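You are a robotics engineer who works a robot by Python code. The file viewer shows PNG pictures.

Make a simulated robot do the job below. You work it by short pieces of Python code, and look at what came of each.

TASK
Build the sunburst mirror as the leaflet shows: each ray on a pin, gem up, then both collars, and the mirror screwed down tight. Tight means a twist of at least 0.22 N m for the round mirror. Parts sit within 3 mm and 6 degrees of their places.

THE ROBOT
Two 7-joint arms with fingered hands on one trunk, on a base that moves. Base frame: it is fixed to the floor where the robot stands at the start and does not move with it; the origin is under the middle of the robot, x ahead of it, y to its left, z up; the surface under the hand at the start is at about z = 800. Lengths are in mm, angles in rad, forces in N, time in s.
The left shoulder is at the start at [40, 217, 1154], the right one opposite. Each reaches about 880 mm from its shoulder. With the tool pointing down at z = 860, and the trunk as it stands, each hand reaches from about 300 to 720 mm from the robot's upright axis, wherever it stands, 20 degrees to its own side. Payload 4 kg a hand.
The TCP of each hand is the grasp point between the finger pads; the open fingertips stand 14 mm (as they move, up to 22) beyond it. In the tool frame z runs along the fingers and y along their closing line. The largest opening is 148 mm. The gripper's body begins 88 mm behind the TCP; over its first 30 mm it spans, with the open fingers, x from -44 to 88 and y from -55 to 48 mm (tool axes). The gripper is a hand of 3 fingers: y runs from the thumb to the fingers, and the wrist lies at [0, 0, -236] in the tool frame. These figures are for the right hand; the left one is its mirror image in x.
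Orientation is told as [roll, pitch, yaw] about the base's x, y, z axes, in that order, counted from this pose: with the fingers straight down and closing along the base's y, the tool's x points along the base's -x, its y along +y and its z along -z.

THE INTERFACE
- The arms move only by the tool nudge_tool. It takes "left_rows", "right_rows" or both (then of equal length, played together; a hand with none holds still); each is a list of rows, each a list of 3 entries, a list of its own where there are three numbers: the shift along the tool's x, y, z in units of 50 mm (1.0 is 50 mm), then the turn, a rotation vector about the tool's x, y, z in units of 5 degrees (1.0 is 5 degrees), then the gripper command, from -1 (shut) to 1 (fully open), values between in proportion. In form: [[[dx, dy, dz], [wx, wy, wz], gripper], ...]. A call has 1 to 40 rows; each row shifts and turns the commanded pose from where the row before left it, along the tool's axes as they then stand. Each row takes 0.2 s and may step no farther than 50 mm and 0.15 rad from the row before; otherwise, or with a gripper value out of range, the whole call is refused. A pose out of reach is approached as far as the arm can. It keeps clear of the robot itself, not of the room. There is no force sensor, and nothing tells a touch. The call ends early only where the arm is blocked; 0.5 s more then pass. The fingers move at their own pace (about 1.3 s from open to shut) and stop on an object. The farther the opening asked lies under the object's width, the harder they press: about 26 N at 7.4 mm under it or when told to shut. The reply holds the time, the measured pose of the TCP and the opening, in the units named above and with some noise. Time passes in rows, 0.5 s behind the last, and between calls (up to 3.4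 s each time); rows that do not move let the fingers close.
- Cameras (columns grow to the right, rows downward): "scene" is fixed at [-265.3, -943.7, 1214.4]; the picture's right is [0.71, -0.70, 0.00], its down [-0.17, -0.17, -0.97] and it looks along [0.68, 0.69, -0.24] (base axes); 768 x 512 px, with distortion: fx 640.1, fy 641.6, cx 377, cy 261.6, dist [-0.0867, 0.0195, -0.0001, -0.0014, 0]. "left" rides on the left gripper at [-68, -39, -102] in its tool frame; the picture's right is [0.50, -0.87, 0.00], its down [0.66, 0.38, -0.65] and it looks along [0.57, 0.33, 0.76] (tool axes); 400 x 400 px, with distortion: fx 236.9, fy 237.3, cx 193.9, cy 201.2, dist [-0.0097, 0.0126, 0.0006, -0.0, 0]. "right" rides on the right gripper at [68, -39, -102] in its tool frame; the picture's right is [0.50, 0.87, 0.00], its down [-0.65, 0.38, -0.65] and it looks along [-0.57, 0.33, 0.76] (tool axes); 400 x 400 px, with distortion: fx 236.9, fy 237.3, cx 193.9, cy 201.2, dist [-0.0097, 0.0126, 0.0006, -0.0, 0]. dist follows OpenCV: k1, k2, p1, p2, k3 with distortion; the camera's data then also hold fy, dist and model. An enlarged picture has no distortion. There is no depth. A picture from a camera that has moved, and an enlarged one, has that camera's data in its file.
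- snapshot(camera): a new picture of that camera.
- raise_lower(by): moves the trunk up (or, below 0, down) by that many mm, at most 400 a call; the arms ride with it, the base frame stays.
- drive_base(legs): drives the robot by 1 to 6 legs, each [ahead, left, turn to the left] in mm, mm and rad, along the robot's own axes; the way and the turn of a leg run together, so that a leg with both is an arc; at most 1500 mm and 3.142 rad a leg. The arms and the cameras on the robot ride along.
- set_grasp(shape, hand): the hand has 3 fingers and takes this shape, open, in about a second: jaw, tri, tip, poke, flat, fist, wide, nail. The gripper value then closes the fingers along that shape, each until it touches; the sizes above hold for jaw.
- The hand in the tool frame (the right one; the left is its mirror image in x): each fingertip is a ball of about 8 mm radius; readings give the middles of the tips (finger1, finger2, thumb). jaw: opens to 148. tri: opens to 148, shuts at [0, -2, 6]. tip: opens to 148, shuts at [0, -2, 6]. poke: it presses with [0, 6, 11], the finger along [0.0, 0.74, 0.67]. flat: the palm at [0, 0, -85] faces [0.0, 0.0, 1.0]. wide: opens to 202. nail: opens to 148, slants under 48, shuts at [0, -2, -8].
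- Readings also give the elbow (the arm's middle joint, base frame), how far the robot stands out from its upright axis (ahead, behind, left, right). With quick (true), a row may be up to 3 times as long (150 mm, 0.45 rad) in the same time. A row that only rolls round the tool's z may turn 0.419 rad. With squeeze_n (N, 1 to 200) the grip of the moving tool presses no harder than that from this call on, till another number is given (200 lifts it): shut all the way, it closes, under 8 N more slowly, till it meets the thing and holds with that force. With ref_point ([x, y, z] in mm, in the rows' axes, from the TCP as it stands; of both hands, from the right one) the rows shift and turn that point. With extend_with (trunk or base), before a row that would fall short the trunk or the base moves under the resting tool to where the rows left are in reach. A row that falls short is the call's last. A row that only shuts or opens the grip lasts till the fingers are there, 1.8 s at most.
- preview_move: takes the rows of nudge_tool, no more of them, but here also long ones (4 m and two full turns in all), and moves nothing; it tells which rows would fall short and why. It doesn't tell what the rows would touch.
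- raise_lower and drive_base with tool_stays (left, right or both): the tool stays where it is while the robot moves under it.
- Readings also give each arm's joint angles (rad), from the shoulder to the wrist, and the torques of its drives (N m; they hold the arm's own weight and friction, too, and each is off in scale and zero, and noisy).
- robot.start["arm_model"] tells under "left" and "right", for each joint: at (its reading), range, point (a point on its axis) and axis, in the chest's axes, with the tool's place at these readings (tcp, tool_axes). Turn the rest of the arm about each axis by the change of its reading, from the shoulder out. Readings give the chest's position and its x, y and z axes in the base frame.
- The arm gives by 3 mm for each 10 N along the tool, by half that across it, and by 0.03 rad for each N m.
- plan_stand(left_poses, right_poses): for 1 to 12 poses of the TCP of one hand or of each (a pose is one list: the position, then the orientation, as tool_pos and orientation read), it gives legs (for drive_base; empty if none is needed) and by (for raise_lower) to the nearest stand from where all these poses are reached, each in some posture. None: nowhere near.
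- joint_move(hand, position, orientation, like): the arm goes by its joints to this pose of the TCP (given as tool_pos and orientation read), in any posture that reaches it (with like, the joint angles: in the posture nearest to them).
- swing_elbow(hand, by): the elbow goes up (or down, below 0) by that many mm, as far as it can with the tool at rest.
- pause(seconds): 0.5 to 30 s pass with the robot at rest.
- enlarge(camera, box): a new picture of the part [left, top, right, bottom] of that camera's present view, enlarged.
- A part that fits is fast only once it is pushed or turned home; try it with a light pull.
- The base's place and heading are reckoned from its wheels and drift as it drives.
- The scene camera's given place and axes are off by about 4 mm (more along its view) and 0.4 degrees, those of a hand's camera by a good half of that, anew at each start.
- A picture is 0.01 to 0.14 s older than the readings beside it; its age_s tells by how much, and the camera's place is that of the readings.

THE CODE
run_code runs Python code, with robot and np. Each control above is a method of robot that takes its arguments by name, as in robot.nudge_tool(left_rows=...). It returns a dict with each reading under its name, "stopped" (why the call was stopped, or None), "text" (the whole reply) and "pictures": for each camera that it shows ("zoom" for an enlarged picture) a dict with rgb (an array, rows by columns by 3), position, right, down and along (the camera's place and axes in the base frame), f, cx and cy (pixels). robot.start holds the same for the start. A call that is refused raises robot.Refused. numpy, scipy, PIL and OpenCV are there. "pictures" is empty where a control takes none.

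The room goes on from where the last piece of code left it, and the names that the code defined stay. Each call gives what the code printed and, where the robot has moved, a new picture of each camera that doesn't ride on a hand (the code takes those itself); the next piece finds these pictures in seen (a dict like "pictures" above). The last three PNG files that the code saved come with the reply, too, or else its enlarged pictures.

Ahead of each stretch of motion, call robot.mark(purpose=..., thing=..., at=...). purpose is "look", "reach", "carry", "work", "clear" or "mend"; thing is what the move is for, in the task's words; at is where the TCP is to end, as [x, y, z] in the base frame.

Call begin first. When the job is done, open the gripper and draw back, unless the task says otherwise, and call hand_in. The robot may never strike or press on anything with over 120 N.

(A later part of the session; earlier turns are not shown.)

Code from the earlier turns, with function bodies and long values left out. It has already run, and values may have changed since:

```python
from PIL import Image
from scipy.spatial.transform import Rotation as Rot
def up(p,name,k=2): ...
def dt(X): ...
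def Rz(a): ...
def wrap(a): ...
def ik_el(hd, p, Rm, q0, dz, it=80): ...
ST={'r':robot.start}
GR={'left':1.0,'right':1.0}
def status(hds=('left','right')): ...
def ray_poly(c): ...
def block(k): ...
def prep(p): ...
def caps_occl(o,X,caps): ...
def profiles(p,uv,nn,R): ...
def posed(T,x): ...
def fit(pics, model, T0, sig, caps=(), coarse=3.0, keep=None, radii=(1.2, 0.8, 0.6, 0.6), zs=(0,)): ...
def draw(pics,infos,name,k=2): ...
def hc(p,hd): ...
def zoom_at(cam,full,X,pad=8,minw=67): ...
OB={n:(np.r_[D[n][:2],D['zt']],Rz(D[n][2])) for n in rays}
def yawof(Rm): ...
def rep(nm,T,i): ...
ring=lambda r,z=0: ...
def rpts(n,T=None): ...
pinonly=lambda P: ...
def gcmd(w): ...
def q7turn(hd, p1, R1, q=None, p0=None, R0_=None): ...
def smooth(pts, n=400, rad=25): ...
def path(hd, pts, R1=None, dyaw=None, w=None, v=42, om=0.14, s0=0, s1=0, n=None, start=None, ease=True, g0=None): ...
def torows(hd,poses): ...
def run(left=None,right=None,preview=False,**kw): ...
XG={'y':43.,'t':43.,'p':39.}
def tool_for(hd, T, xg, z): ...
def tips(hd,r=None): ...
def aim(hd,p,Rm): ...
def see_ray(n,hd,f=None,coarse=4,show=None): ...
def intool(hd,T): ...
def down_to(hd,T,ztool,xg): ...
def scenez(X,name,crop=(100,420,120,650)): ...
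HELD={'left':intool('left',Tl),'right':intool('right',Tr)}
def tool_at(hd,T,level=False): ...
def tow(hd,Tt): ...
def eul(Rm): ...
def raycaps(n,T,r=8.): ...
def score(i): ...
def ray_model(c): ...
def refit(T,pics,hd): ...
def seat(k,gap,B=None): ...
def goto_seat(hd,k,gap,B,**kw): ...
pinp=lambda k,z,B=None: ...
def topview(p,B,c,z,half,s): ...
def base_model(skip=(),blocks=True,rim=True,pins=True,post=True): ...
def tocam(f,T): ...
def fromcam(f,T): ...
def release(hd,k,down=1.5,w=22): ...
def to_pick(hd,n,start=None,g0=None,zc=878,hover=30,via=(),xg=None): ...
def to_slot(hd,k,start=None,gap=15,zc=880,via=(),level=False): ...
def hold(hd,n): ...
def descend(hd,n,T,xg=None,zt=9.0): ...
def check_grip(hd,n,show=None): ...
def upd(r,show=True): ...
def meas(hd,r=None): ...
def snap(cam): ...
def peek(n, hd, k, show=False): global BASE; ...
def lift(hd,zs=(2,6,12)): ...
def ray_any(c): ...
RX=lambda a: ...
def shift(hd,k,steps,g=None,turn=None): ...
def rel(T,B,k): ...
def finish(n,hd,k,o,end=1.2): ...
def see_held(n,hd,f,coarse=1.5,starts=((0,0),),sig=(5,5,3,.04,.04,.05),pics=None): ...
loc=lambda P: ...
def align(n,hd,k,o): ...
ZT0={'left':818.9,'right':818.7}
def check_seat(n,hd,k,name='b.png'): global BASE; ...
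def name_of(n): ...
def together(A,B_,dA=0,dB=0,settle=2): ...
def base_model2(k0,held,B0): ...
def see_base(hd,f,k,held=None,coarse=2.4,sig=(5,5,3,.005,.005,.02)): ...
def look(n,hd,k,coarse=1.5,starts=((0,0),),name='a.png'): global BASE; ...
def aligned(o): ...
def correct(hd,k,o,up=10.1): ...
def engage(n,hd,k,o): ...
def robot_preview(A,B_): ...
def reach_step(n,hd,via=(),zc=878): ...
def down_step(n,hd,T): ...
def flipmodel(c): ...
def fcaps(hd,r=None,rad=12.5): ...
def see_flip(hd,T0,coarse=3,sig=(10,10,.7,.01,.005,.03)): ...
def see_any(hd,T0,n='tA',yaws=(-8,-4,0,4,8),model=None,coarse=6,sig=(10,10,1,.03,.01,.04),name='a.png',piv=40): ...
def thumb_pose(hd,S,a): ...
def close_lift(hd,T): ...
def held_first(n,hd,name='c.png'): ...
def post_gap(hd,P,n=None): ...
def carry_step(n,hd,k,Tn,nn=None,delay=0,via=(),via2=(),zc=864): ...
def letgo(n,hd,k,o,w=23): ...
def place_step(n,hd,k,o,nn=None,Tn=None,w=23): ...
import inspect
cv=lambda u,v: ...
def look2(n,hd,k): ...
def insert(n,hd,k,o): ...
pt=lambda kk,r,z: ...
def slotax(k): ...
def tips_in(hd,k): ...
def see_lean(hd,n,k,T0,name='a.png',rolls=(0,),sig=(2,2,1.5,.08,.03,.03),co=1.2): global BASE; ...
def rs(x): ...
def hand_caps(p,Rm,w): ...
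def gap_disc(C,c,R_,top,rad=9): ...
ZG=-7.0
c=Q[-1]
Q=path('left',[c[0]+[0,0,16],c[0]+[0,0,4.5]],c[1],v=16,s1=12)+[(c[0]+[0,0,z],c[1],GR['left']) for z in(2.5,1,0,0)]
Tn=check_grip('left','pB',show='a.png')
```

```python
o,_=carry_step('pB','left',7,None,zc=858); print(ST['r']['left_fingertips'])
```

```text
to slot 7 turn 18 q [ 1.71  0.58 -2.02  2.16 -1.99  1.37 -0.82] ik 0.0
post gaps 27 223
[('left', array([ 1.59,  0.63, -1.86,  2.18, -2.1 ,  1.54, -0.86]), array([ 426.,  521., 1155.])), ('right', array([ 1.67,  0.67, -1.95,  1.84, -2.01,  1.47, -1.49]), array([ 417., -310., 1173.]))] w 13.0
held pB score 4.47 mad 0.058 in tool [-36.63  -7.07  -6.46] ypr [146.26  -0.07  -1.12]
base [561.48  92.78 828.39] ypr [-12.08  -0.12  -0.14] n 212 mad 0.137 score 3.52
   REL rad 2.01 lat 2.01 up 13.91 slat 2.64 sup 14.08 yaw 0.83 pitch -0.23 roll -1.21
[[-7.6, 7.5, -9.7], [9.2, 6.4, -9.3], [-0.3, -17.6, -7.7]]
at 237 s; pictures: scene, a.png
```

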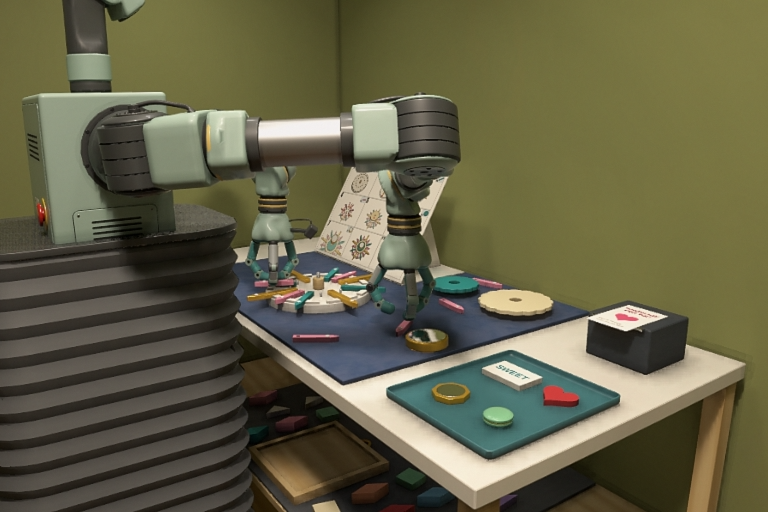

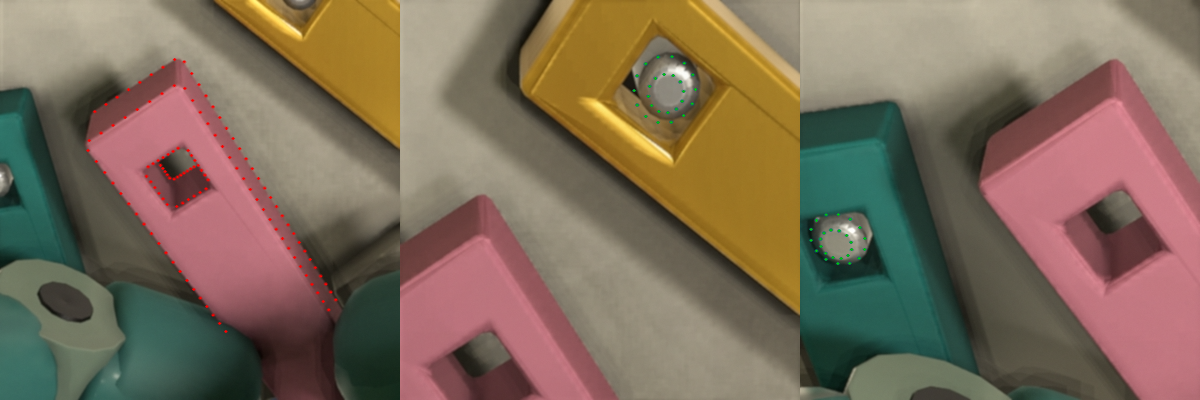

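```python
place_step('pB','left',7,o,w=23)
```

```text
held pB score 4.43 mad 0.059 in tool [-36.63  -6.98  -6.32] ypr [145.29  -0.29  -0.7 ]
base [561.35  91.93 828.27] ypr [-12.26  -0.13  -0.11] n 237 mad 0.114 score 3.76
   REL rad 0.94 lat 0.65 up 9.98 slat 0.68 sup 10.31 yaw 0.05 pitch -0.45 roll -0.75
held pB score 4.41 mad 0.056 in tool [-35.89  -7.45  -9.17] ypr [145.26   4.96  -1.8 ]
base [562.    91.72 829.31] ypr [-11.92  -0.15  -0.05] n 243 mad 0.127 score 3.69
   REL rad -0.99 lat 0.33 up 8.55 slat 0.09 sup 4.95 yaw -0.32 pitch 4.80 roll -1.78
held pB score 4.50 mad 0.057 in tool [-35.97  -7.54  -8.7 ] ypr [145.54   0.72  -1.93]
base [560.25  91.64 829.63] ypr [-12.28  -0.28   0.03] n 244 mad 0.130 score 3.61
   REL rad -0.64 lat -0.44 up 7.39 slat -0.20 sup 7.03 yaw 0.32 pitch 0.47 roll -1.80
held pB score 4.49 mad 0.064 in tool [-35.96  -7.59  -8.79] ypr [145.48   0.63  -2.54]
base [560.41  92.27 827.59] ypr [-12.25  -0.21   0.03] n 240 mad 0.126 score 3.81
   REL rad -0.09 lat -0.43 up 3.90 slat -0.25 sup 3.57 yaw 0.23 pitch 0.44 roll -2.43
held pB score 4.42 mad 0.056 in tool [-35.99  -7.58  -8.69] ypr [145.58   0.53  -3.13]
base [561.29  92.58 828.6 ] ypr [-12.18  -0.21   0.07] n 239 mad 0.110 score 3.84
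   REL rad -0.46 lat -0.41 up 3.49 slat -0.21 sup 3.23 yaw 0.27 pitch 0.36 roll -2.98
held pB score 4.54 mad 0.060 in tool [-35.89  -7.46  -8.33] ypr [145.48   0.27  -3.71]
base [560.88  92.7  829.7 ] ypr [-12.24  -0.21   0.01] n 261 mad 0.111 score 3.93
   REL rad -0.81 lat -0.41 up 2.66 slat -0.24 sup 2.60 yaw 0.23 pitch 0.08 roll -3.62
base [561.76  92.66 829.52] ypr [-12.23  -0.33   0.12] n 267 mad 0.131 score 3.76
   REL rad -0.46 lat -0.26 up 0.11 slat 0.47 sup 0.64 yaw 0.97 pitch -0.71 roll -0.30
at 246 s; pictures: scene, a.png, b.png
```

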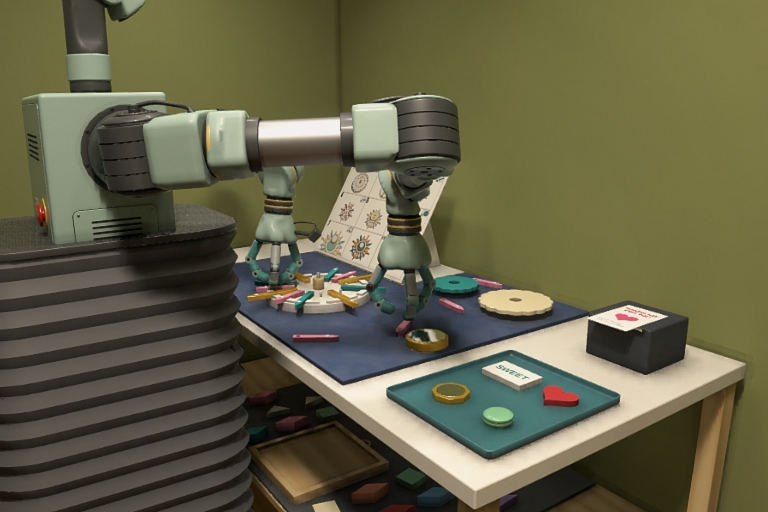

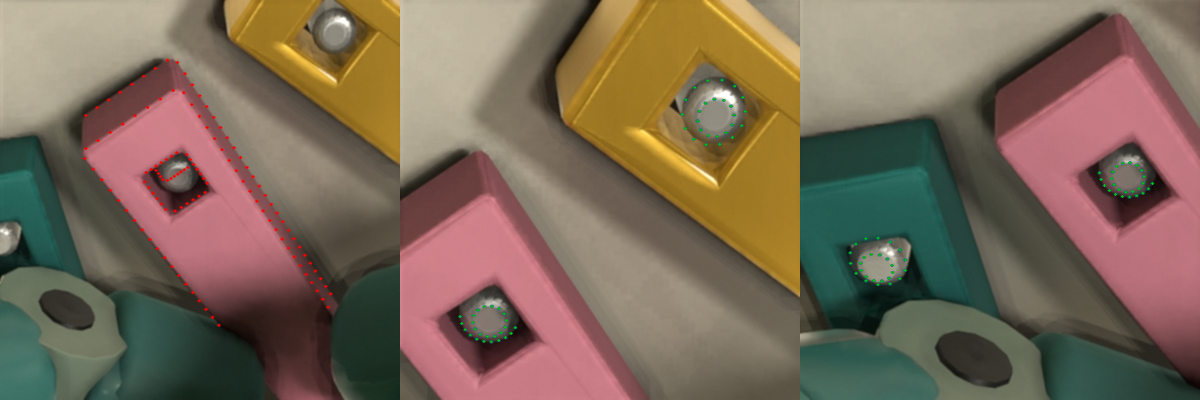

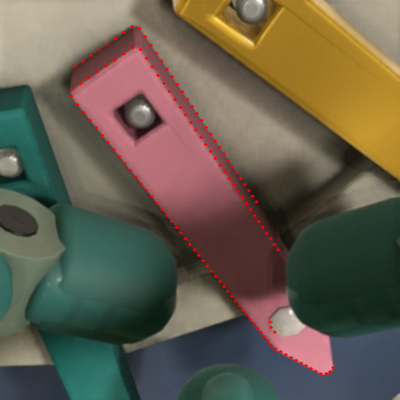

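```python
src=inspect.getsource(insert).replace("if o['up']<4.8 and o['sup']<3.1: return o","if o['up']<4.9 and (o['sup']<3.1 or (o['sup']<3.9 and abs(o['slat'])<.6)): return o").replace("o['sup']-1.9","o['sup']-2.6")
exec(src); SRC={'insert':src}
PL,pl=to_pick('left','pC',zc=862,hover=17); PR,pr=to_pick('right','pF',zc=850,hover=17)
print(len(PL),len(PR),post_gap('left',PL),post_gap('right',PR),dt(pl),dt(pr))
n_=max(len(PL),len(PR)); r=robot.preview_move(left_rows=torows('left',PL+[PL[-1]]*(n_-len(PL))),right_rows=torows('right',PR+[PR[-1]]*(n_-len(PR)))); print(r['text'])
print([dt(p[0]).round(0).tolist() for p in PR])
```

```text
to pC turn -85 q [ 1.71  1.39 -2.02  2.3  -2.23  1.58 -2.99] ik 0.0
to pF turn 109 q [ 1.67  0.62 -2.    2.36 -2.22  1.49 -2.8 ] ik 0.0
14 16 45.50904770194455 188.7262186103775 [395. 489. 844.] [411. -28. 842.]
every row is in reach
left fingertips at the last pose, as now bent (base frame): [[479.0, 384.0, 852.0], [495.0, 412.0, 853.0], [461.0, 412.0, 852.0]]
right fingertips at the last pose, as now bent (base frame): [[390.0, -81.0, 851.0], [422.0, -112.0, 851.0], [378.0, -124.0, 851.0]]
[[553.0, -80.0, 849.0], [545.0, -77.0, 849.0], [535.0, -73.0, 850.0], [525.0, -70.0, 850.0], [515.0, -66.0, 850.0], [504.0, -62.0, 850.0], [494.0, -59.0, 850.0], [484.0, -55.0, 850.0], [474.0, -51.0, 850.0], [463.0, -47.0, 850.0], [453.0, -44.0, 850.0], [443.0, -40.0, 850.0], [433.0, -36.0, 850.0], [422.0, -33.0, 849.0], [415.0, -30.0, 848.0], [411.0, -28.0, 842.0]]
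at 246 s; pictures: scene
```

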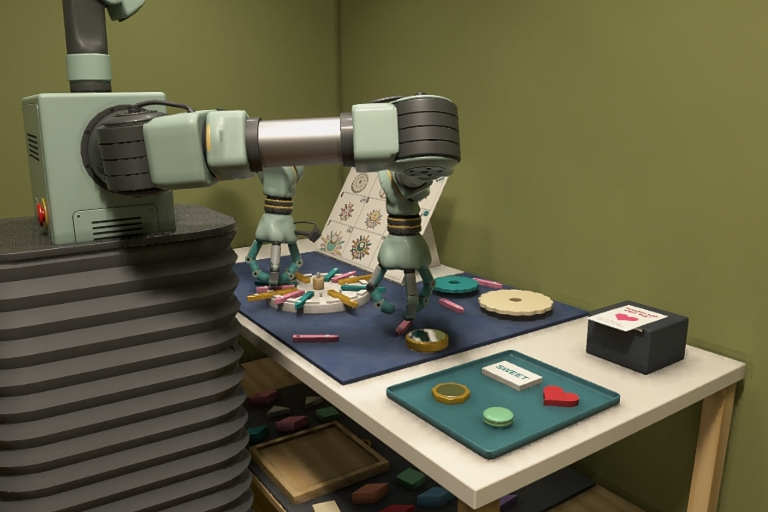

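```python
robot.mark(purpose='reach',thing='pink ray',at=pl.tolist())
together(PL,PR); status()
TC,i=see_ray('pC','left',coarse=6); print('score %.2f'%score(i),intool('left',TC)[0]); draw([i['S'][0]['p']],[i],'a.png',1)
TF,i=see_ray('pF','right',coarse=6); print('score %.2f'%score(i),intool('right',TF)[0]); draw([i['S'][0]['p']],[i],'b.png',1)
```

```text
left pos [479.8 401.8 845.7] ori [  -0.06   -0.17 -119.06] w 34.5 q [ 1.92  1.37 -2.26  2.31 -2.19  1.51 -2.96] elb [ 208.  684. 1171.]
    err [-1.81 -2.5   1.84] [-0.12  0.13  0.15] tips [[-22.3, 13.3, -7.8], [22.9, 12.6, -7.6], [0.0, -26.5, -7.8]]
right pos [ 397.2 -106.2  842.3] ori [ -0.06  -0.23 -44.92] w 35.2 q [ 1.8   0.54 -2.18  2.36 -2.15  1.28 -2.66] elb [ 437. -271. 1214.]
    err [-0.44  0.44  0.43] [-0.2  -0.12 -0.16] tips [[22.0, 13.0, -8.2], [-23.1, 12.4, -8.1], [0.2, -25.4, -7.8]]
t 250.8 base [88.9, 95.1, -0.188] chest [97.3, 97.0, 1155.1]
pC pos [454.77 371.21 820.54] yaw 61.02 dx [-0.82 -1.32  1.64] [0.05 0.06 0.23] n 200 200 mad 0.051 sd [0.11 0.05 0.32] [0.16 0.16 0.09]
score 5.16 [-39.07  -4.75  27.51]
pF pos [367.77 -86.32 818.27] yaw -44.93 dx [ 1.64 -1.39 -0.43] [ 0.03  0.17 -0.16] n 185 185 mad 0.046 sd [0.12 0.05 0.33] [0.16 0.16 0.09]
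score 5.65 [34.35 -7.13 23.12]
at 251 s; pictures: scene, a.png, b.png
```

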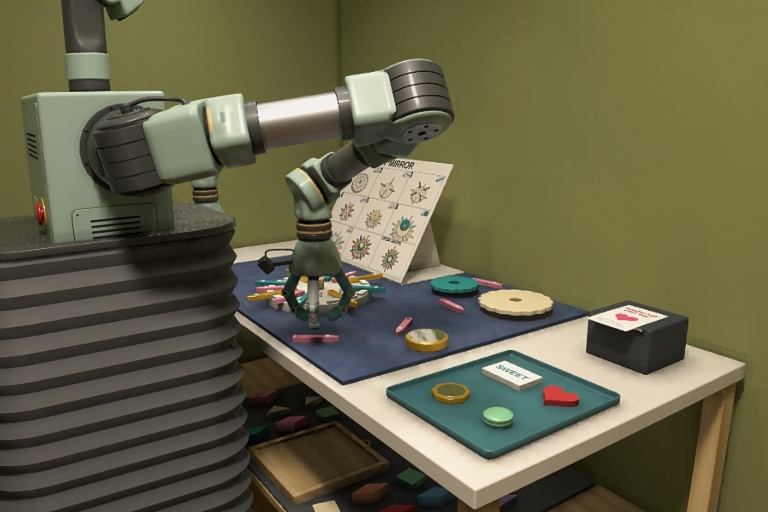

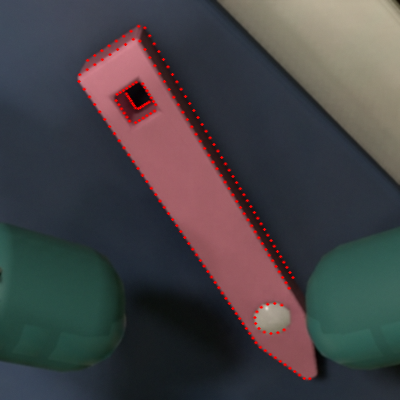

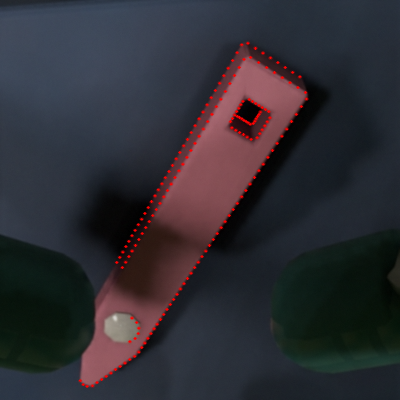

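```python
def descend(hd,n,T,xg=None,zt=None):
    OB[n]=T; p,Rm=tool_for(hd,T,xg or XG[n[0]],(T[0][2]+ZT0[hd])/2+(ZG if zt is None else zt)); p,Rm=aim(hd,p,Rm)
    return path(hd,[p+[0,0,16],p+[0,0,3]],Rm,v=16,s1=10)+[(p+[0,0,z],Rm,GR[hd]) for z in(1,0)]
QL=descend('left','pC',TC); QR=descend('right','pF',TF)
robot.mark(purpose='reach',thing='pink ray',at=QR[-1][0].tolist())
together(QL,QR,settle=1)
TC=check_grip('left','pC'); TF=check_grip('right','pF',show='b.png')
o,_=carry_step('pF','right',13,TF,zc=858)
```

```text
pC pos [454.99 371.32 820.31] yaw 61.13 dx [0.23 0.1  1.41] [0.04 0.04 0.11] n 223 223 mad 0.035 sd [0.12 0.05 0.24] [0.15 0.16 0.09]
   in tool [-37.1   -5.37 -10.3 ] yaw off -0.2
pF pos [367.73 -87.36 819.55] yaw -45.08 dx [-0.03 -1.03  0.85] [-0.03  0.12 -0.15] n 200 200 mad 0.048 sd [0.11 0.05 0.25] [0.16 0.15 0.09]
   in tool [36.41 -4.23 -6.  ] yaw off 0.1
w 10.2 [[8.8, 6.6, -9.5], [-4.3, 4.6, -8.7], [-0.3, -19.6, -6.4]]
held pF score 5.44 mad 0.054 in tool [36.99 -7.83 -2.68] ypr [-45.05  -1.88   6.32]
to slot 13 turn -35 q [ 1.81  0.03 -2.27  1.37 -1.35  1.22 -2.8 ] ik 0.0
post gaps 31 254
[('left', array([ 1.8 ,  1.33, -2.28,  2.28, -2.26,  1.39, -2.85]), array([ 221.,  678., 1163.])), ('right', array([ 1.69,  0.12, -2.01,  1.4 , -1.69,  1.46, -2.76]), array([ 480., -123., 1183.]))] w 10.2
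held pF score 4.03 mad 0.053 in tool [36.72 -7.89 -1.69] ypr [-79.71  -0.6    2.8 ]
base [559.21  92.49 830.14] ypr [-11.84   0.01   0.32] n 245 mad 0.120 score 3.72
   REL rad 1.51 lat 1.03 up 13.04 slat 0.75 sup 13.72 yaw -0.37 pitch -0.90 roll 2.69
at 258 s; pictures: scene, b.png, c.png, a.png
```

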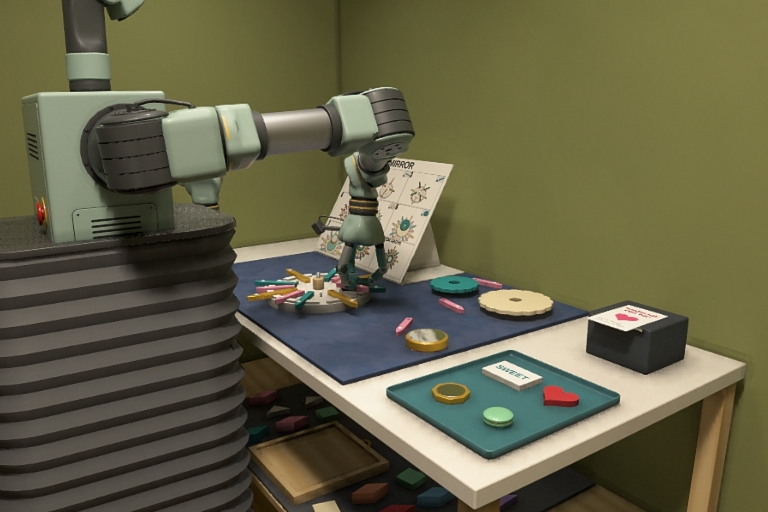

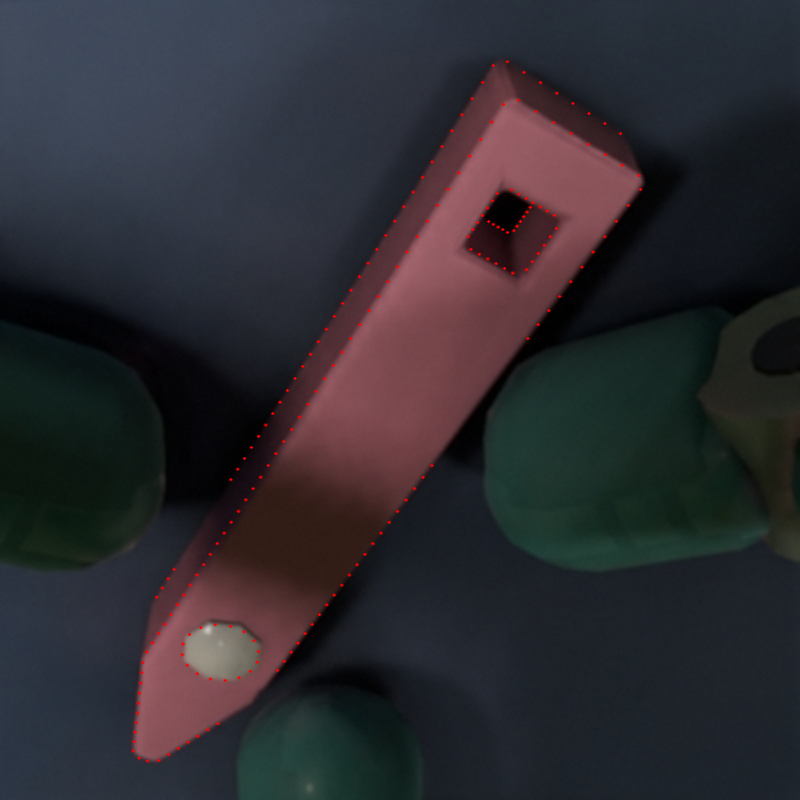

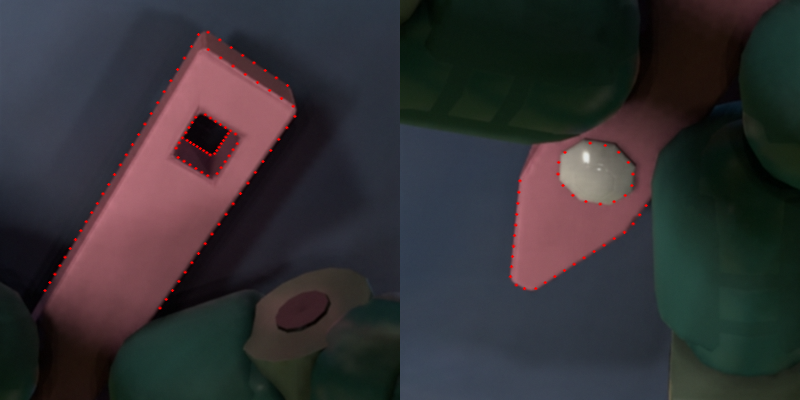

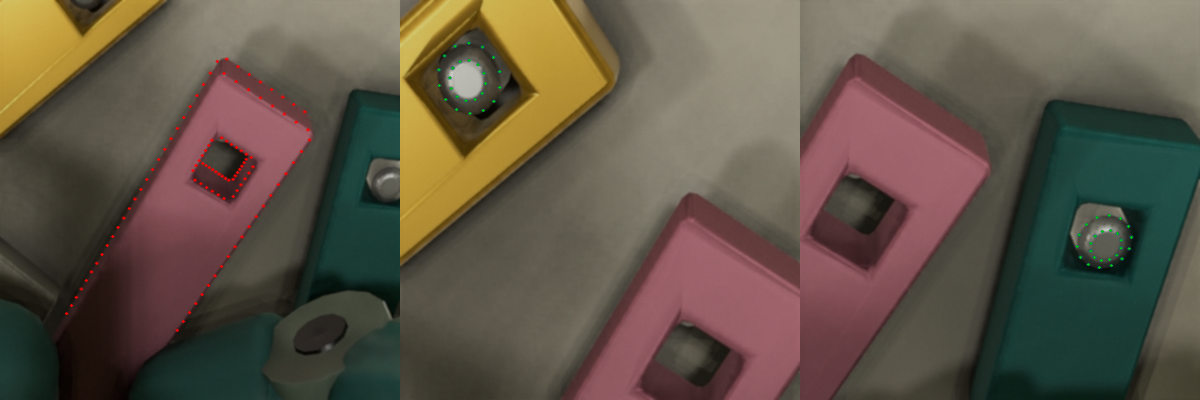

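```python
place_step('pF','right',13,o,w=23)
```

```text
held pF score 3.98 mad 0.052 in tool [36.72 -7.92 -1.72] ypr [-79.48  -0.75   1.12]
base [560.14  92.62 829.55] ypr [-11.67  -0.07   0.3 ] n 263 mad 0.093 score 3.86
   REL rad -0.27 lat 0.66 up 10.53 slat 0.43 sup 11.28 yaw -0.31 pitch -1.00 roll 0.94
held pF score 3.90 mad 0.057 in tool [36.75 -8.13 -2.11] ypr [-78.92  -0.27   1.31]
base [559.39  92.36 829.5 ] ypr [-11.84  -0.08   0.31] n 262 mad 0.114 score 3.73
   REL rad -0.67 lat 0.86 up 8.09 slat 1.18 sup 8.49 yaw 0.42 pitch -0.53 roll 1.11
held pF score 3.86 mad 0.058 in tool [36.55 -8.95 -5.83] ypr [-78.75   5.49   1.91]
base [560.    92.2  829.98] ypr [-11.74  -0.08   0.33] n 259 mad 0.100 score 3.77
   REL rad -0.77 lat 0.01 up 8.27 slat 0.36 sup 4.36 yaw 0.47 pitch 5.21 roll 1.70
held pF score 3.51 mad 0.076 in tool [36.72 -8.99 -5.37] ypr [-79.14   0.85   1.05]
base [559.53  92.78 829.02] ypr [-11.85  -0.13   0.43] n 293 mad 0.111 score 3.81
   REL rad -0.02 lat -0.32 up 5.13 slat -0.17 sup 4.75 yaw 0.20 pitch 0.50 roll 0.77
held pF score 3.57 mad 0.068 in tool [36.73 -9.01 -5.27] ypr [-79.11   0.7    1.59]
base [560.23  92.27 829.55] ypr [-11.84  -0.14   0.33] n 289 mad 0.104 score 3.89
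   REL rad 0.23 lat -0.45 up 3.91 slat -0.29 sup 3.56 yaw 0.22 pitch 0.46 roll 1.33
base [560.99  92.36 830.26] ypr [-11.74  -0.14   0.5 ] n 308 mad 0.101 score 3.85
   REL rad -0.05 lat -0.47 up -0.34 slat -0.23 sup 0.17 yaw 0.32 pitch -0.68 roll 0.89
at 266 s; pictures: scene, a.png, b.png
```

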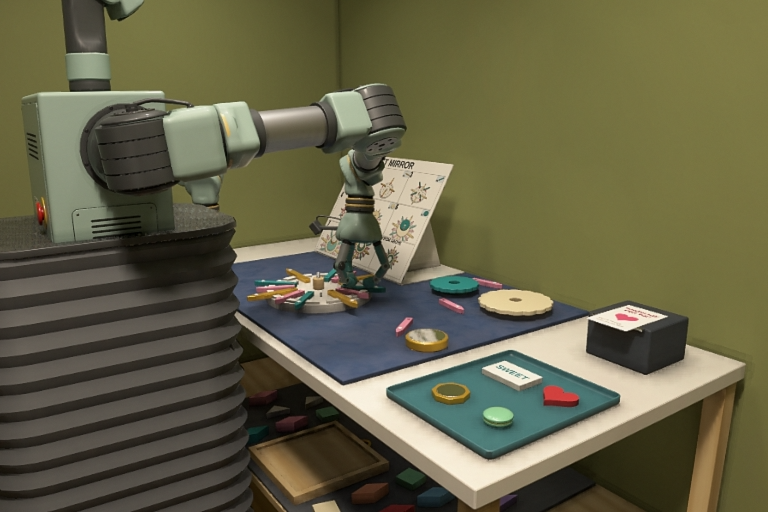

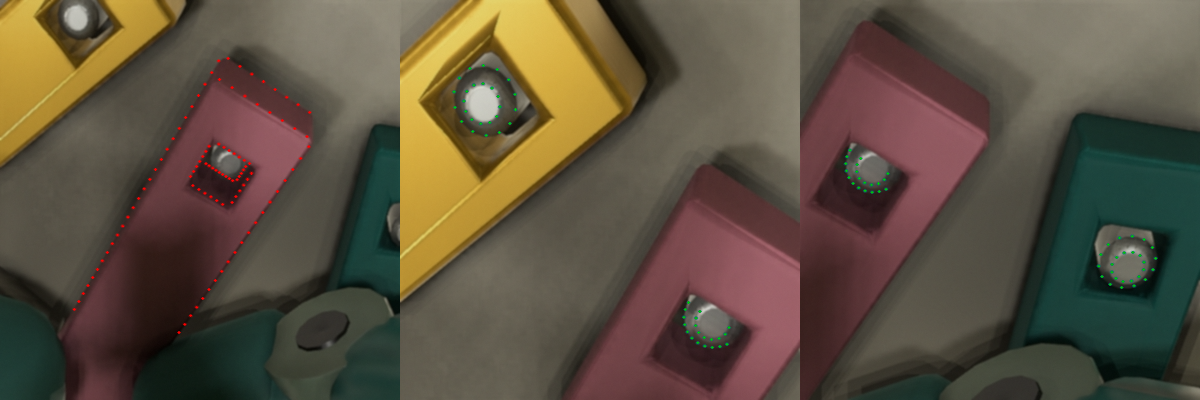

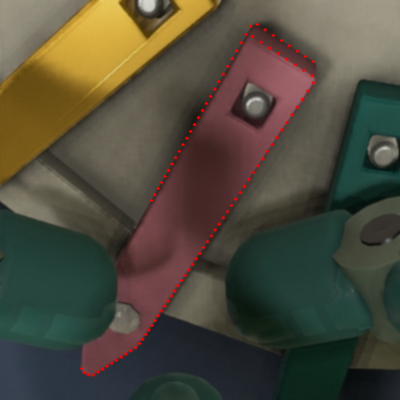

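```python
def qs(hd,p,Rm,dzs=(-40,20,80,140)):
    r=ST['r']; c=np.array(r['chest position']); Rc=np.array(r['chest axes']).T; out=[]
    for q7 in(-2.5,0,2.5):
        for dz in dzs:
            q0=np.array(r[hd+'_joint angles']); q0[6]=q7
            q1,e,el=ik_el(hd,Rc.T@(p-c),Rc.T@Rm,q0,dz)
            if e<2: out.append((dz,round(float(q1[6]),2)))
    return sorted(set(out))
CC=np.array([776.4,-261]); TCc=np.array([791.5,-91.5])
print(OB['pD'][0],eul(OB['pD'][1]))
for xg in(33,37):
  for w in(35,30):
    p,Rm=tool_for('right',OB['pD'],xg,819-8); C=hand_caps(p,Rm,w); print(xg,w,'cream %.1f teal %.1f'%(gap_disc(C,CC,75,831),gap_disc(C,TCc,55,831)))
print('R pD',qs('right',p,Rm))
for k in(15,3,11):
    p,Rm=tool_for('right',seat(k,0),37,840); print('R slot',k,qs('right',p,Rm))
for k in(15,3,5,11):
    p,Rm=tool_for('left',seat(k,0),37,840); print('L slot',k,qs('left',p,Rm))
for n in('pE','pD'):
    p,Rm=tool_for('left',OB[n],37,811); print('L',n,qs('left',p,Rm))
```

```text
[ 708.22 -131.21  816.32] [-107.52    0.      0.  ]
33 35 cream -4.9 teal -0.3
33 30 cream -3.0 teal 1.6
37 35 cream -6.2 teal 2.2
37 30 cream -4.3 teal 4.4
R pD [(20, -3.1), (20, -3.09), (80, -2.93)]
R slot 15 [(20, 2.51), (80, 2.65), (140, 2.62)]
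R slot 3 [(20, 1.07), (80, 1.2)]
R slot 11 [(-40, -1.99), (20, -1.75), (80, -1.59), (140, -1.48)]
L slot 15 [(-40, 1.43), (-40, 1.44), (20, 1.7), (80, 1.85), (140, 1.89)]
L slot 3 [(-40, 3.02), (20, -3.02), (80, -2.87), (140, -2.78), (140, -2.77)]
L slot 5 [(-40, -2.26), (20, -2.03), (80, -1.86), (140, -1.73)]
L slot 11 [(-40, 0.38), (20, 0.62), (80, 0.78), (140, 0.89)]
L pE [(20, -0.27), (80, -0.1)]
L pD []
at 266 s; pictures: none, as the robot has not moved
```

```python
def virt(T,a,xg=37.,dy=0):
    Q=Rz(np.radians(a)); c=T[0]+T[1]@[xg,0,0]; return (c+Q@(T[0]-c)+T[1]@[0,dy,0],Q@T[1])
for a in(0,-6,-9,-12):
    for xg in(35,37,39):
        p,Rm=tool_for('right',virt(OB['pD'],a,xg),xg,811); C=hand_caps(p,Rm,35); print(a,xg,'cream %.1f teal %.1f'%(gap_disc(C,CC,75,831),gap_disc(C,TCc,55,831)),end=' | ')
    print()
ZG=-8.5
TC=check_grip('left','pC')
robot.mark(purpose='reach',thing=name_of('pC'),at=meas('left')[0].tolist())
run(left=close_lift('left',TC),squeeze_n=5); print('w',ST['r']['left_width'],ST['r']['left_fingertips']); held_first('pC','left')
keep=OB['pD']; OB['pD']=virt(keep,-10)
PR,pr=to_pick('right','pD',zc=864,hover=20); OB['pD']=keep
PL,p=to_slot('left',5,gap=14.5,zc=858); print(len(PL),len(PR),post_gap('left',PL,'pC'),post_gap('right',PR)); robot_preview(PL,PR)
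robot.mark(purpose='carry',thing=name_of('pC'),at=p.tolist())
together(PL,PR); status(); assert ST['r']['left_width']>5
T,B,o=look('pC','left',5,coarse=4.2)
TD,i=see_ray('pD','right',coarse=6); print('score %.2f'%score(i)); draw([i['S'][0]['p']],[i],'b.png',1); OB['pD']=TD
```

```text
0 35 cream -5.6 teal 0.9 | 0 37 cream -6.2 teal 2.2 | 0 39 cream -6.7 teal 3.7 | 
-6 35 cream -1.9 teal 1.3 | -6 37 cream -2.4 teal 2.7 | -6 39 cream -2.9 teal 4.3 | 
-9 35 cream 0.1 teal 1.9 | -9 37 cream -0.4 teal 3.4 | -9 39 cream -0.8 teal 5.0 | 
-12 35 cream 2.3 teal 2.6 | -12 37 cream 1.9 teal 4.2 | -12 39 cream 1.5 teal 5.9 | 
pC pos [455.07 371.3  820.32] yaw 61.14 dx [ 0.07 -0.02  1.42] [0.04 0.04 0.01] n 223 223 mad 0.038 sd [0.12 0.05 0.24] [0.15 0.16 0.09]
   in tool [-37.08  -5.27 -10.23] yaw off -0.2
w 15.0 [[-9.9, 8.2, -10.4], [9.7, 8.0, -8.9], [0.1, -16.9, -7.4]]
held pC score 5.07 mad 0.055 in tool [-37.43  -4.79  -8.36] ypr [61.36 -0.31  9.36]
to pD turn -37 q [ 1.72  0.11 -2.45  0.81 -1.16  1.31 -2.78] ik 0.0
to slot 5 turn 39 q [ 1.72  0.64 -2.05  2.16 -2.28  1.47 -1.62] ik 0.0
10 8 32.21977926957168 48.52993609630303
left pos [549.1 188.5 849.5] ori [  9.97   0.29 -79.87] w 14.5 q [ 1.65  0.68 -1.94  2.19 -2.36  1.6  -1.69] elb [ 412.  538. 1164.]
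    err [-2.42 -2.84  2.13] [ 0.02 -0.26 -0.24] tips [[-9.6, 7.2, -9.2], [8.6, 7.6, -8.5], [0.1, -16.9, -7.4]]
right pos [ 702.3 -168.3  848.7] ori [   0.06   -0.06 -117.4 ] w 34.0 q [ 1.63  0.21 -2.05  0.86 -1.65  1.49 -2.71] elb [ 479. -156. 1161.]
    err [-0.89  2.24  2.  ] [-0.08 -0.02  0.12] tips [[22.7, 13.1, -8.5], [-23.1, 12.7, -7.8], [-0.2, -26.0, -8.1]]
t 271.6 base [88.9, 95.1, -0.188] chest [100.1, 95.0, 1155.6]
held pC score 4.06 mad 0.074 in tool [-37.37  -5.37  -7.09] ypr [99.7  -1.38 -0.2 ]
base [559.24  91.89 829.47] ypr [-12.03  -0.24  -0.15] n 225 mad 0.115 score 3.48
   REL rad 1.16 lat -0.17 up 17.25 slat -0.75 sup 18.45 yaw -0.77 pitch -1.61 roll -0.04
pD pos [ 707.3  -132.28  818.47] yaw -107.62 dx [-0.92 -1.07 -0.23] [ 0.14  0.02 -0.1 ] n 166 167 mad 0.049 sd [0.05 0.1  0.32] [0.16 0.16 0.08]
score 5.56
at 272 s; pictures: scene, c.png, a.png, b.png
```

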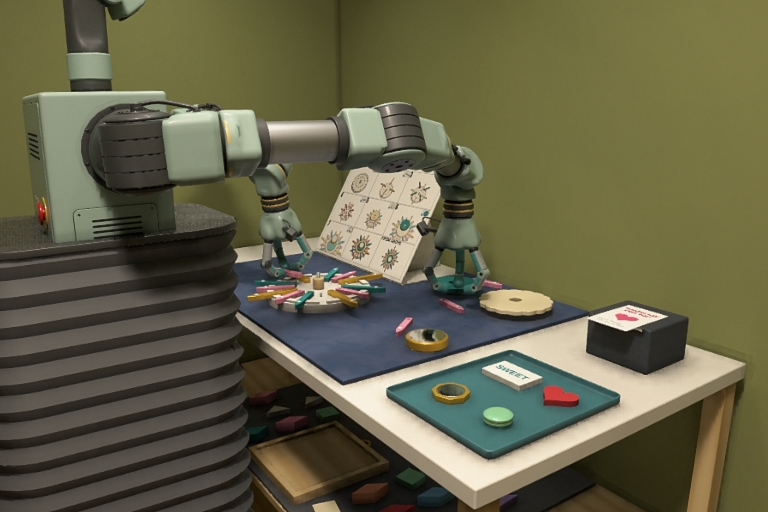

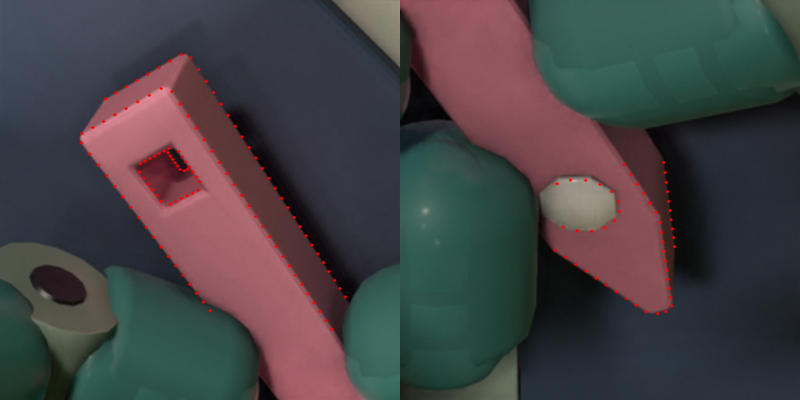

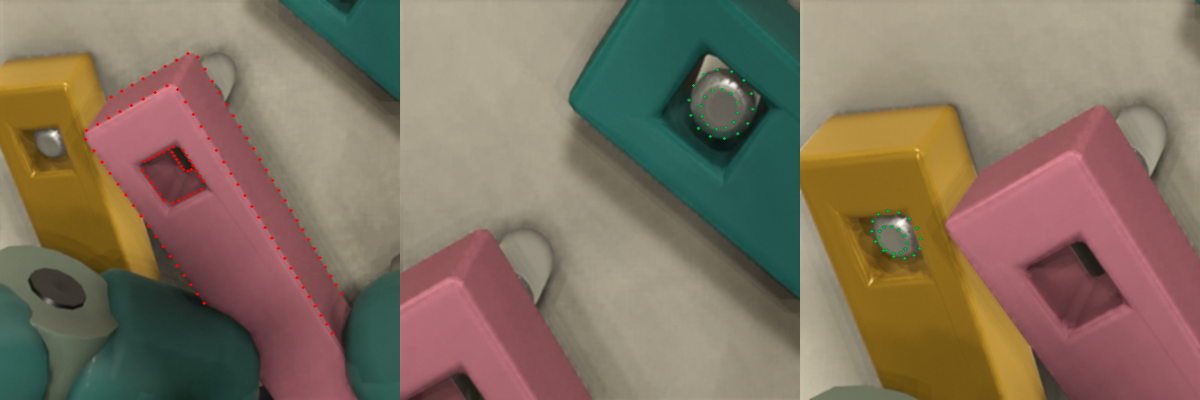

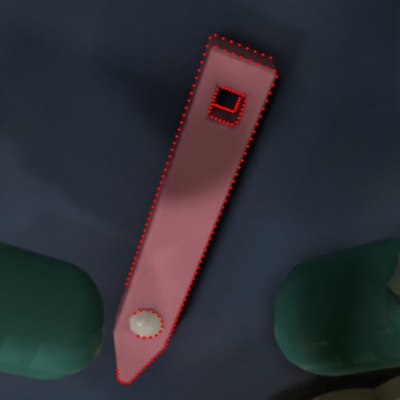

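```python
def low_limit(hd,k,roll=0,pitch=0,tp=None):
    t,Rh=HELD[hd]; Rr=Rot.from_euler('xy',[roll,pitch],degrees=True).as_matrix(); out=[]
    for a,tip in zip((0,1,2),np.array(ST['r'][hd+'_fingertips'] if tp is None else tp,float)):
        u=np.array([np.sign(tip[0])*.866,.5,0]) if a<2 else np.array([0,-1.,0]); j=tip+u*19.6+[0,0,-3.8]; m=-9
        for s in np.linspace(0,1,8):
            q=Rr@(Rh.T@(tip+(j-tip)*s-t)+[0,0,9])+[60,0,0]; R_=7+1.5*s
            for sg in(-1,1):
                b=Rz(-sg*np.pi/8)@q; d=max(abs(b[1])-6.5,51-b[0],0)
                if d<R_: m=max(m,9+np.sqrt(R_**2-d*d)-q[2])
            d=max(96-np.hypot(*q[:2]),np.hypot(*q[:2])-110,0)
            if d<R_: m=max(m,4.5+np.sqrt(R_**2-d*d)-q[2])
        out.append(m)
    return np.array(out)
for ro in(0,3,5,7,10): print(ro,low_limit('left',5,ro).round(1),low_limit('left',5,ro,2).round(1))
```

```text
0 [-1.  -0.1 10.4] [-0.6  1.6 11.7]
3 [0.4 0.6 8.7] [ 0.8  2.2 10. ]
5 [1.2 1.1 7.6] [1.7 2.7 8.8]
7 [2.1 1.5 6.4] [2.5 3.1 7.7]
10 [3.4 2.2 4.6] [3.8 3.9 5.9]
at 272 s; pictures: none, as the robot has not moved
```

```python
def off(o,**t): 
    d=dict(o)
    for k_,v in t.items(): d[k_]-=v
    return d
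TG=dict(roll=8,pitch=-2,lat=.2)
run(left=correct('left',5,off(o,**TG),up=10.4)); T,B,o=look2('pC','left',5); print(low_limit('left',5,o['roll'],o['pitch']))
```

```text
held pC score 3.89 mad 0.066 in tool [-37.25  -4.99  -6.51] ypr [100.93  -1.9    8.85]
base [560.05  92.92 828.56] ypr [-12.21  -0.17  -0.17] n 217 mad 0.154 score 3.60
   REL rad 1.23 lat -0.34 up 9.27 slat 0.14 sup 10.86 yaw 0.64 pitch -2.12 roll 8.94
[ 1.63 -0.14  4.2 ]
at 273 s; pictures: scene, a.png
```

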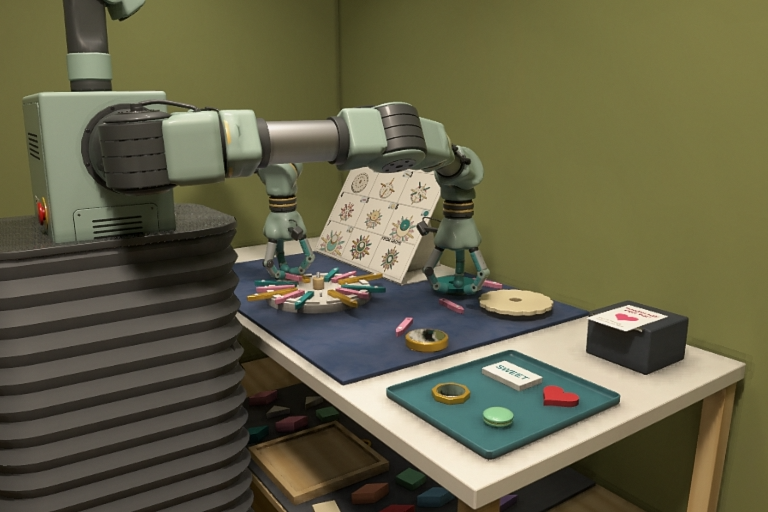

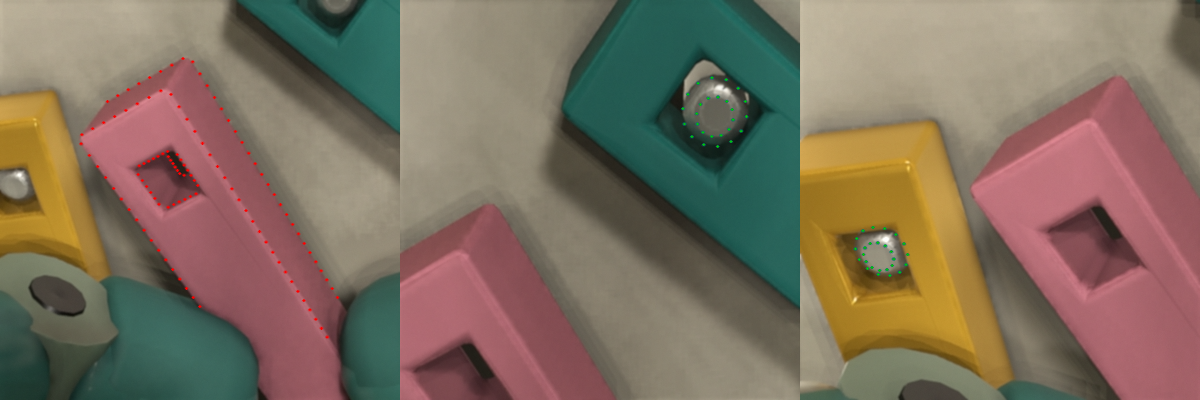

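```python
run(left=shift('left',5,[(-.95,.4,.1),(-.95,.4,-.4),(-.95,.4,-1.5),(-.95,.4,-2.8),(-.95,.4,-3.6),(-.95,.4,-3.6)],turn=(0,0,-.4))); T,B,o=look2('pC','left',5); print(low_limit('left',5,o['roll'],o['pitch']))
```

```text
held pC score 3.76 mad 0.032 in tool [-37.2   -5.08  -6.86] ypr [100.56  -1.62   8.14]
base [559.1   91.35 829.57] ypr [-12.09  -0.14  -0.12] n 227 mad 0.129 score 3.66
   REL rad -0.43 lat 0.17 up 5.77 slat 0.28 sup 7.11 yaw 0.14 pitch -1.79 roll 8.22
[2.   0.22 4.45]
at 274 s; pictures: scene, a.png
```

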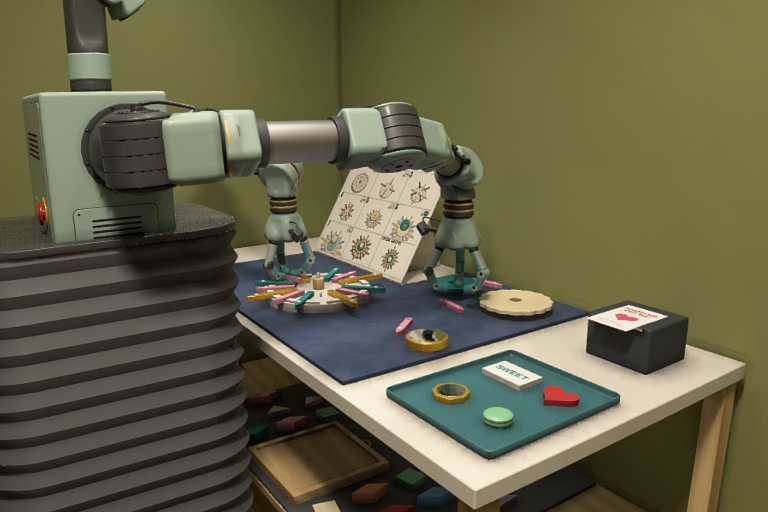

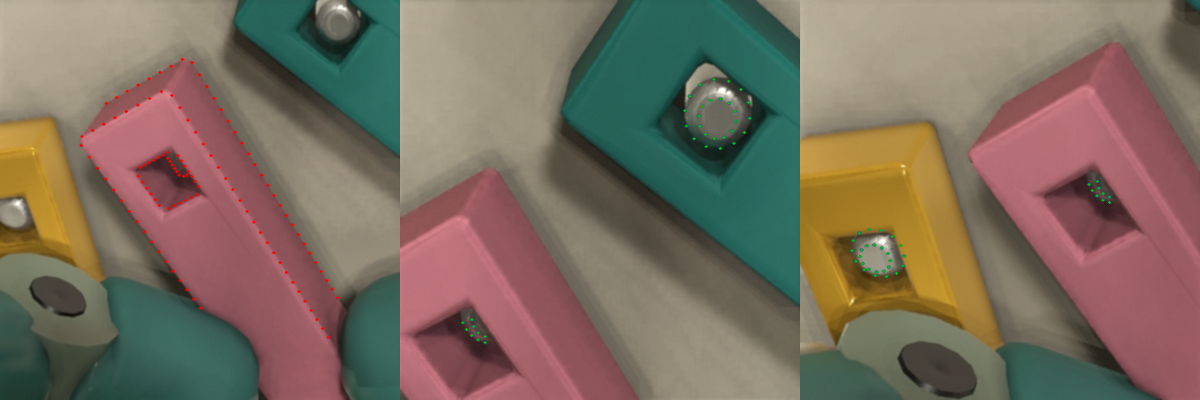

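```python
run(left=shift('left',5,[(.2,0,-.7),(.2,0,-1.5),(.2,0,-2.0)])); T,B,o=look2('pC','left',5)
assert o['up']<5 and abs(o['slat'])<1.1
o=letgo('pC','left',5,o,24)
fR=snap('right'); up(fR,'c.png',2)
```

```text
held pC score 3.67 mad 0.043 in tool [-37.17  -5.28  -7.01] ypr [100.18  -1.32   8.43]
base [559.6   91.96 829.23] ypr [-12.15  -0.13  -0.13] n 249 mad 0.124 score 3.70
   REL rad -0.33 lat 0.65 up 3.21 slat 0.52 sup 4.32 yaw -0.17 pitch -1.49 roll 8.51
base [559.81  91.3  828.13] ypr [-12.22  -0.04  -0.17] n 269 mad 0.140 score 3.53
   REL rad -0.67 lat 0.47 up -0.05 slat -0.05 sup 0.50 yaw -0.69 pitch -0.74 roll -0.30
at 277 s; pictures: scene, a.png, b.png, c.png
```

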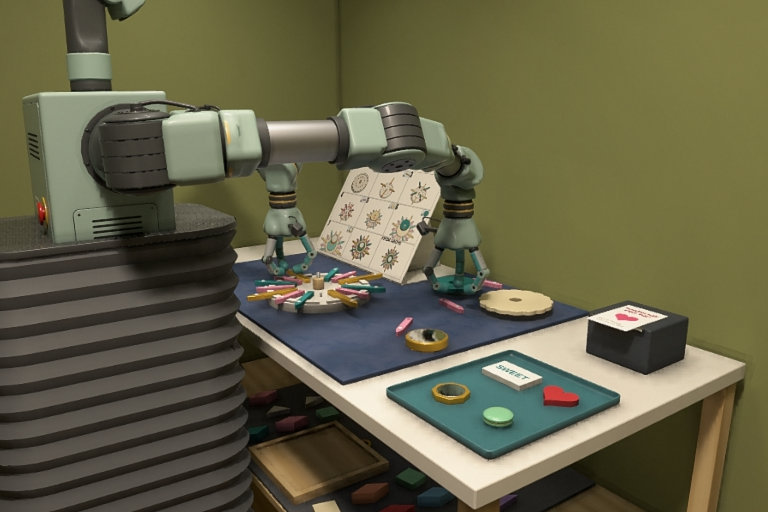

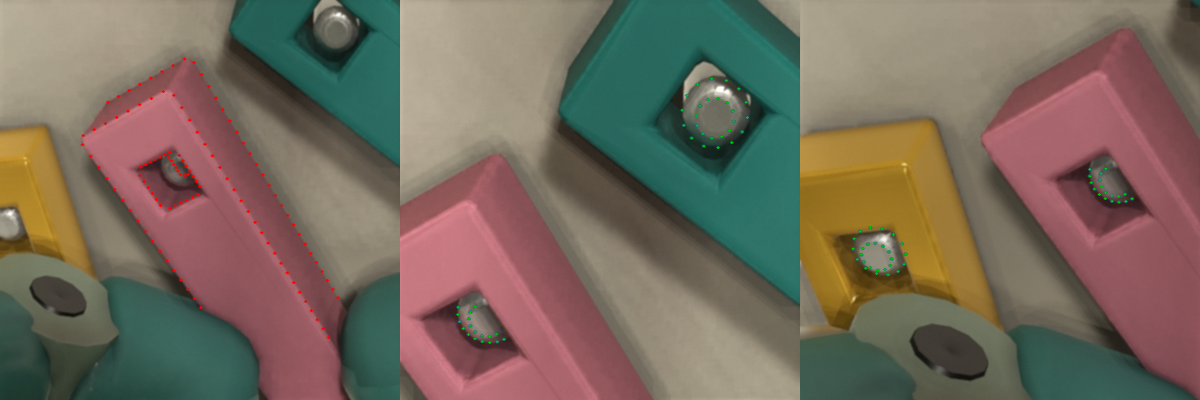

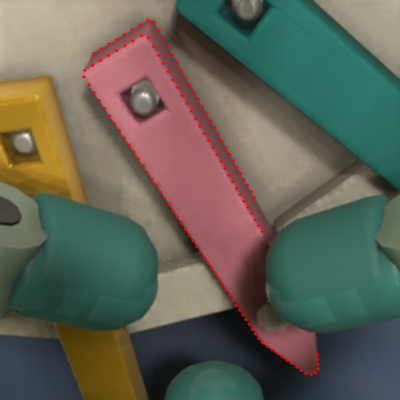

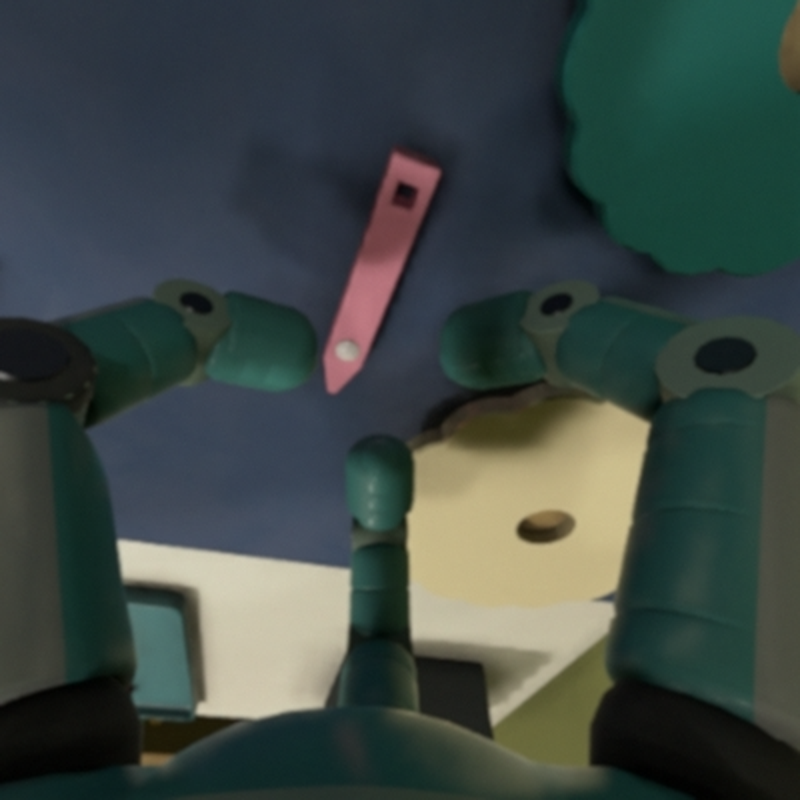

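```python
from PIL import ImageDraw
zc1=zoom_at('right',fR,np.array([[CC[0]+x,CC[1]+y,830] for x in(-75,75) for y in(-75,75)]),pad=2)
zc2=zoom_at('right',fR,np.array([[TCc[0]+x,TCc[1]+y,830] for x in(-58,10) for y in(-58,30)]),pad=2)
I0=(np.zeros(3),np.eye(3)); ims=[]
for z_,c_,R_ in((zc1,CC,75),(zc2,TCc,55)):
    im=topview(z_,I0,c_,830.6,90,3.5); im=Image.fromarray((np.sqrt(im/255.)*255).astype(np.uint8)); d=ImageDraw.Draw(im)
    px=lambda X:((X[0]-c_[0]+90)*3.5,(c_[1]+90-X[1])*3.5)
    for rr in(R_,12.8):
        for a in np.radians(np.arange(0,360,4)): u=px(c_+rr*np.array([np.cos(a),np.sin(a)])); d.ellipse([u[0]-1,u[1]-1,u[0]+1,u[1]+1],fill=(255,0,0))
    p,Rm=tool_for('right',virt(TD,-10),37,811)
    for X in hand_caps(p,Rm,35):
        if X[2]<836: u=px(X); d.ellipse([u[0]-28,u[1]-28,u[0]+28,u[1]+28],outline=(0,0,255))
    ims.append(np.asarray(im))
Image.fromarray(np.hstack(ims)).save('a.png')
```

```text
at 277 s; pictures: a.png
```

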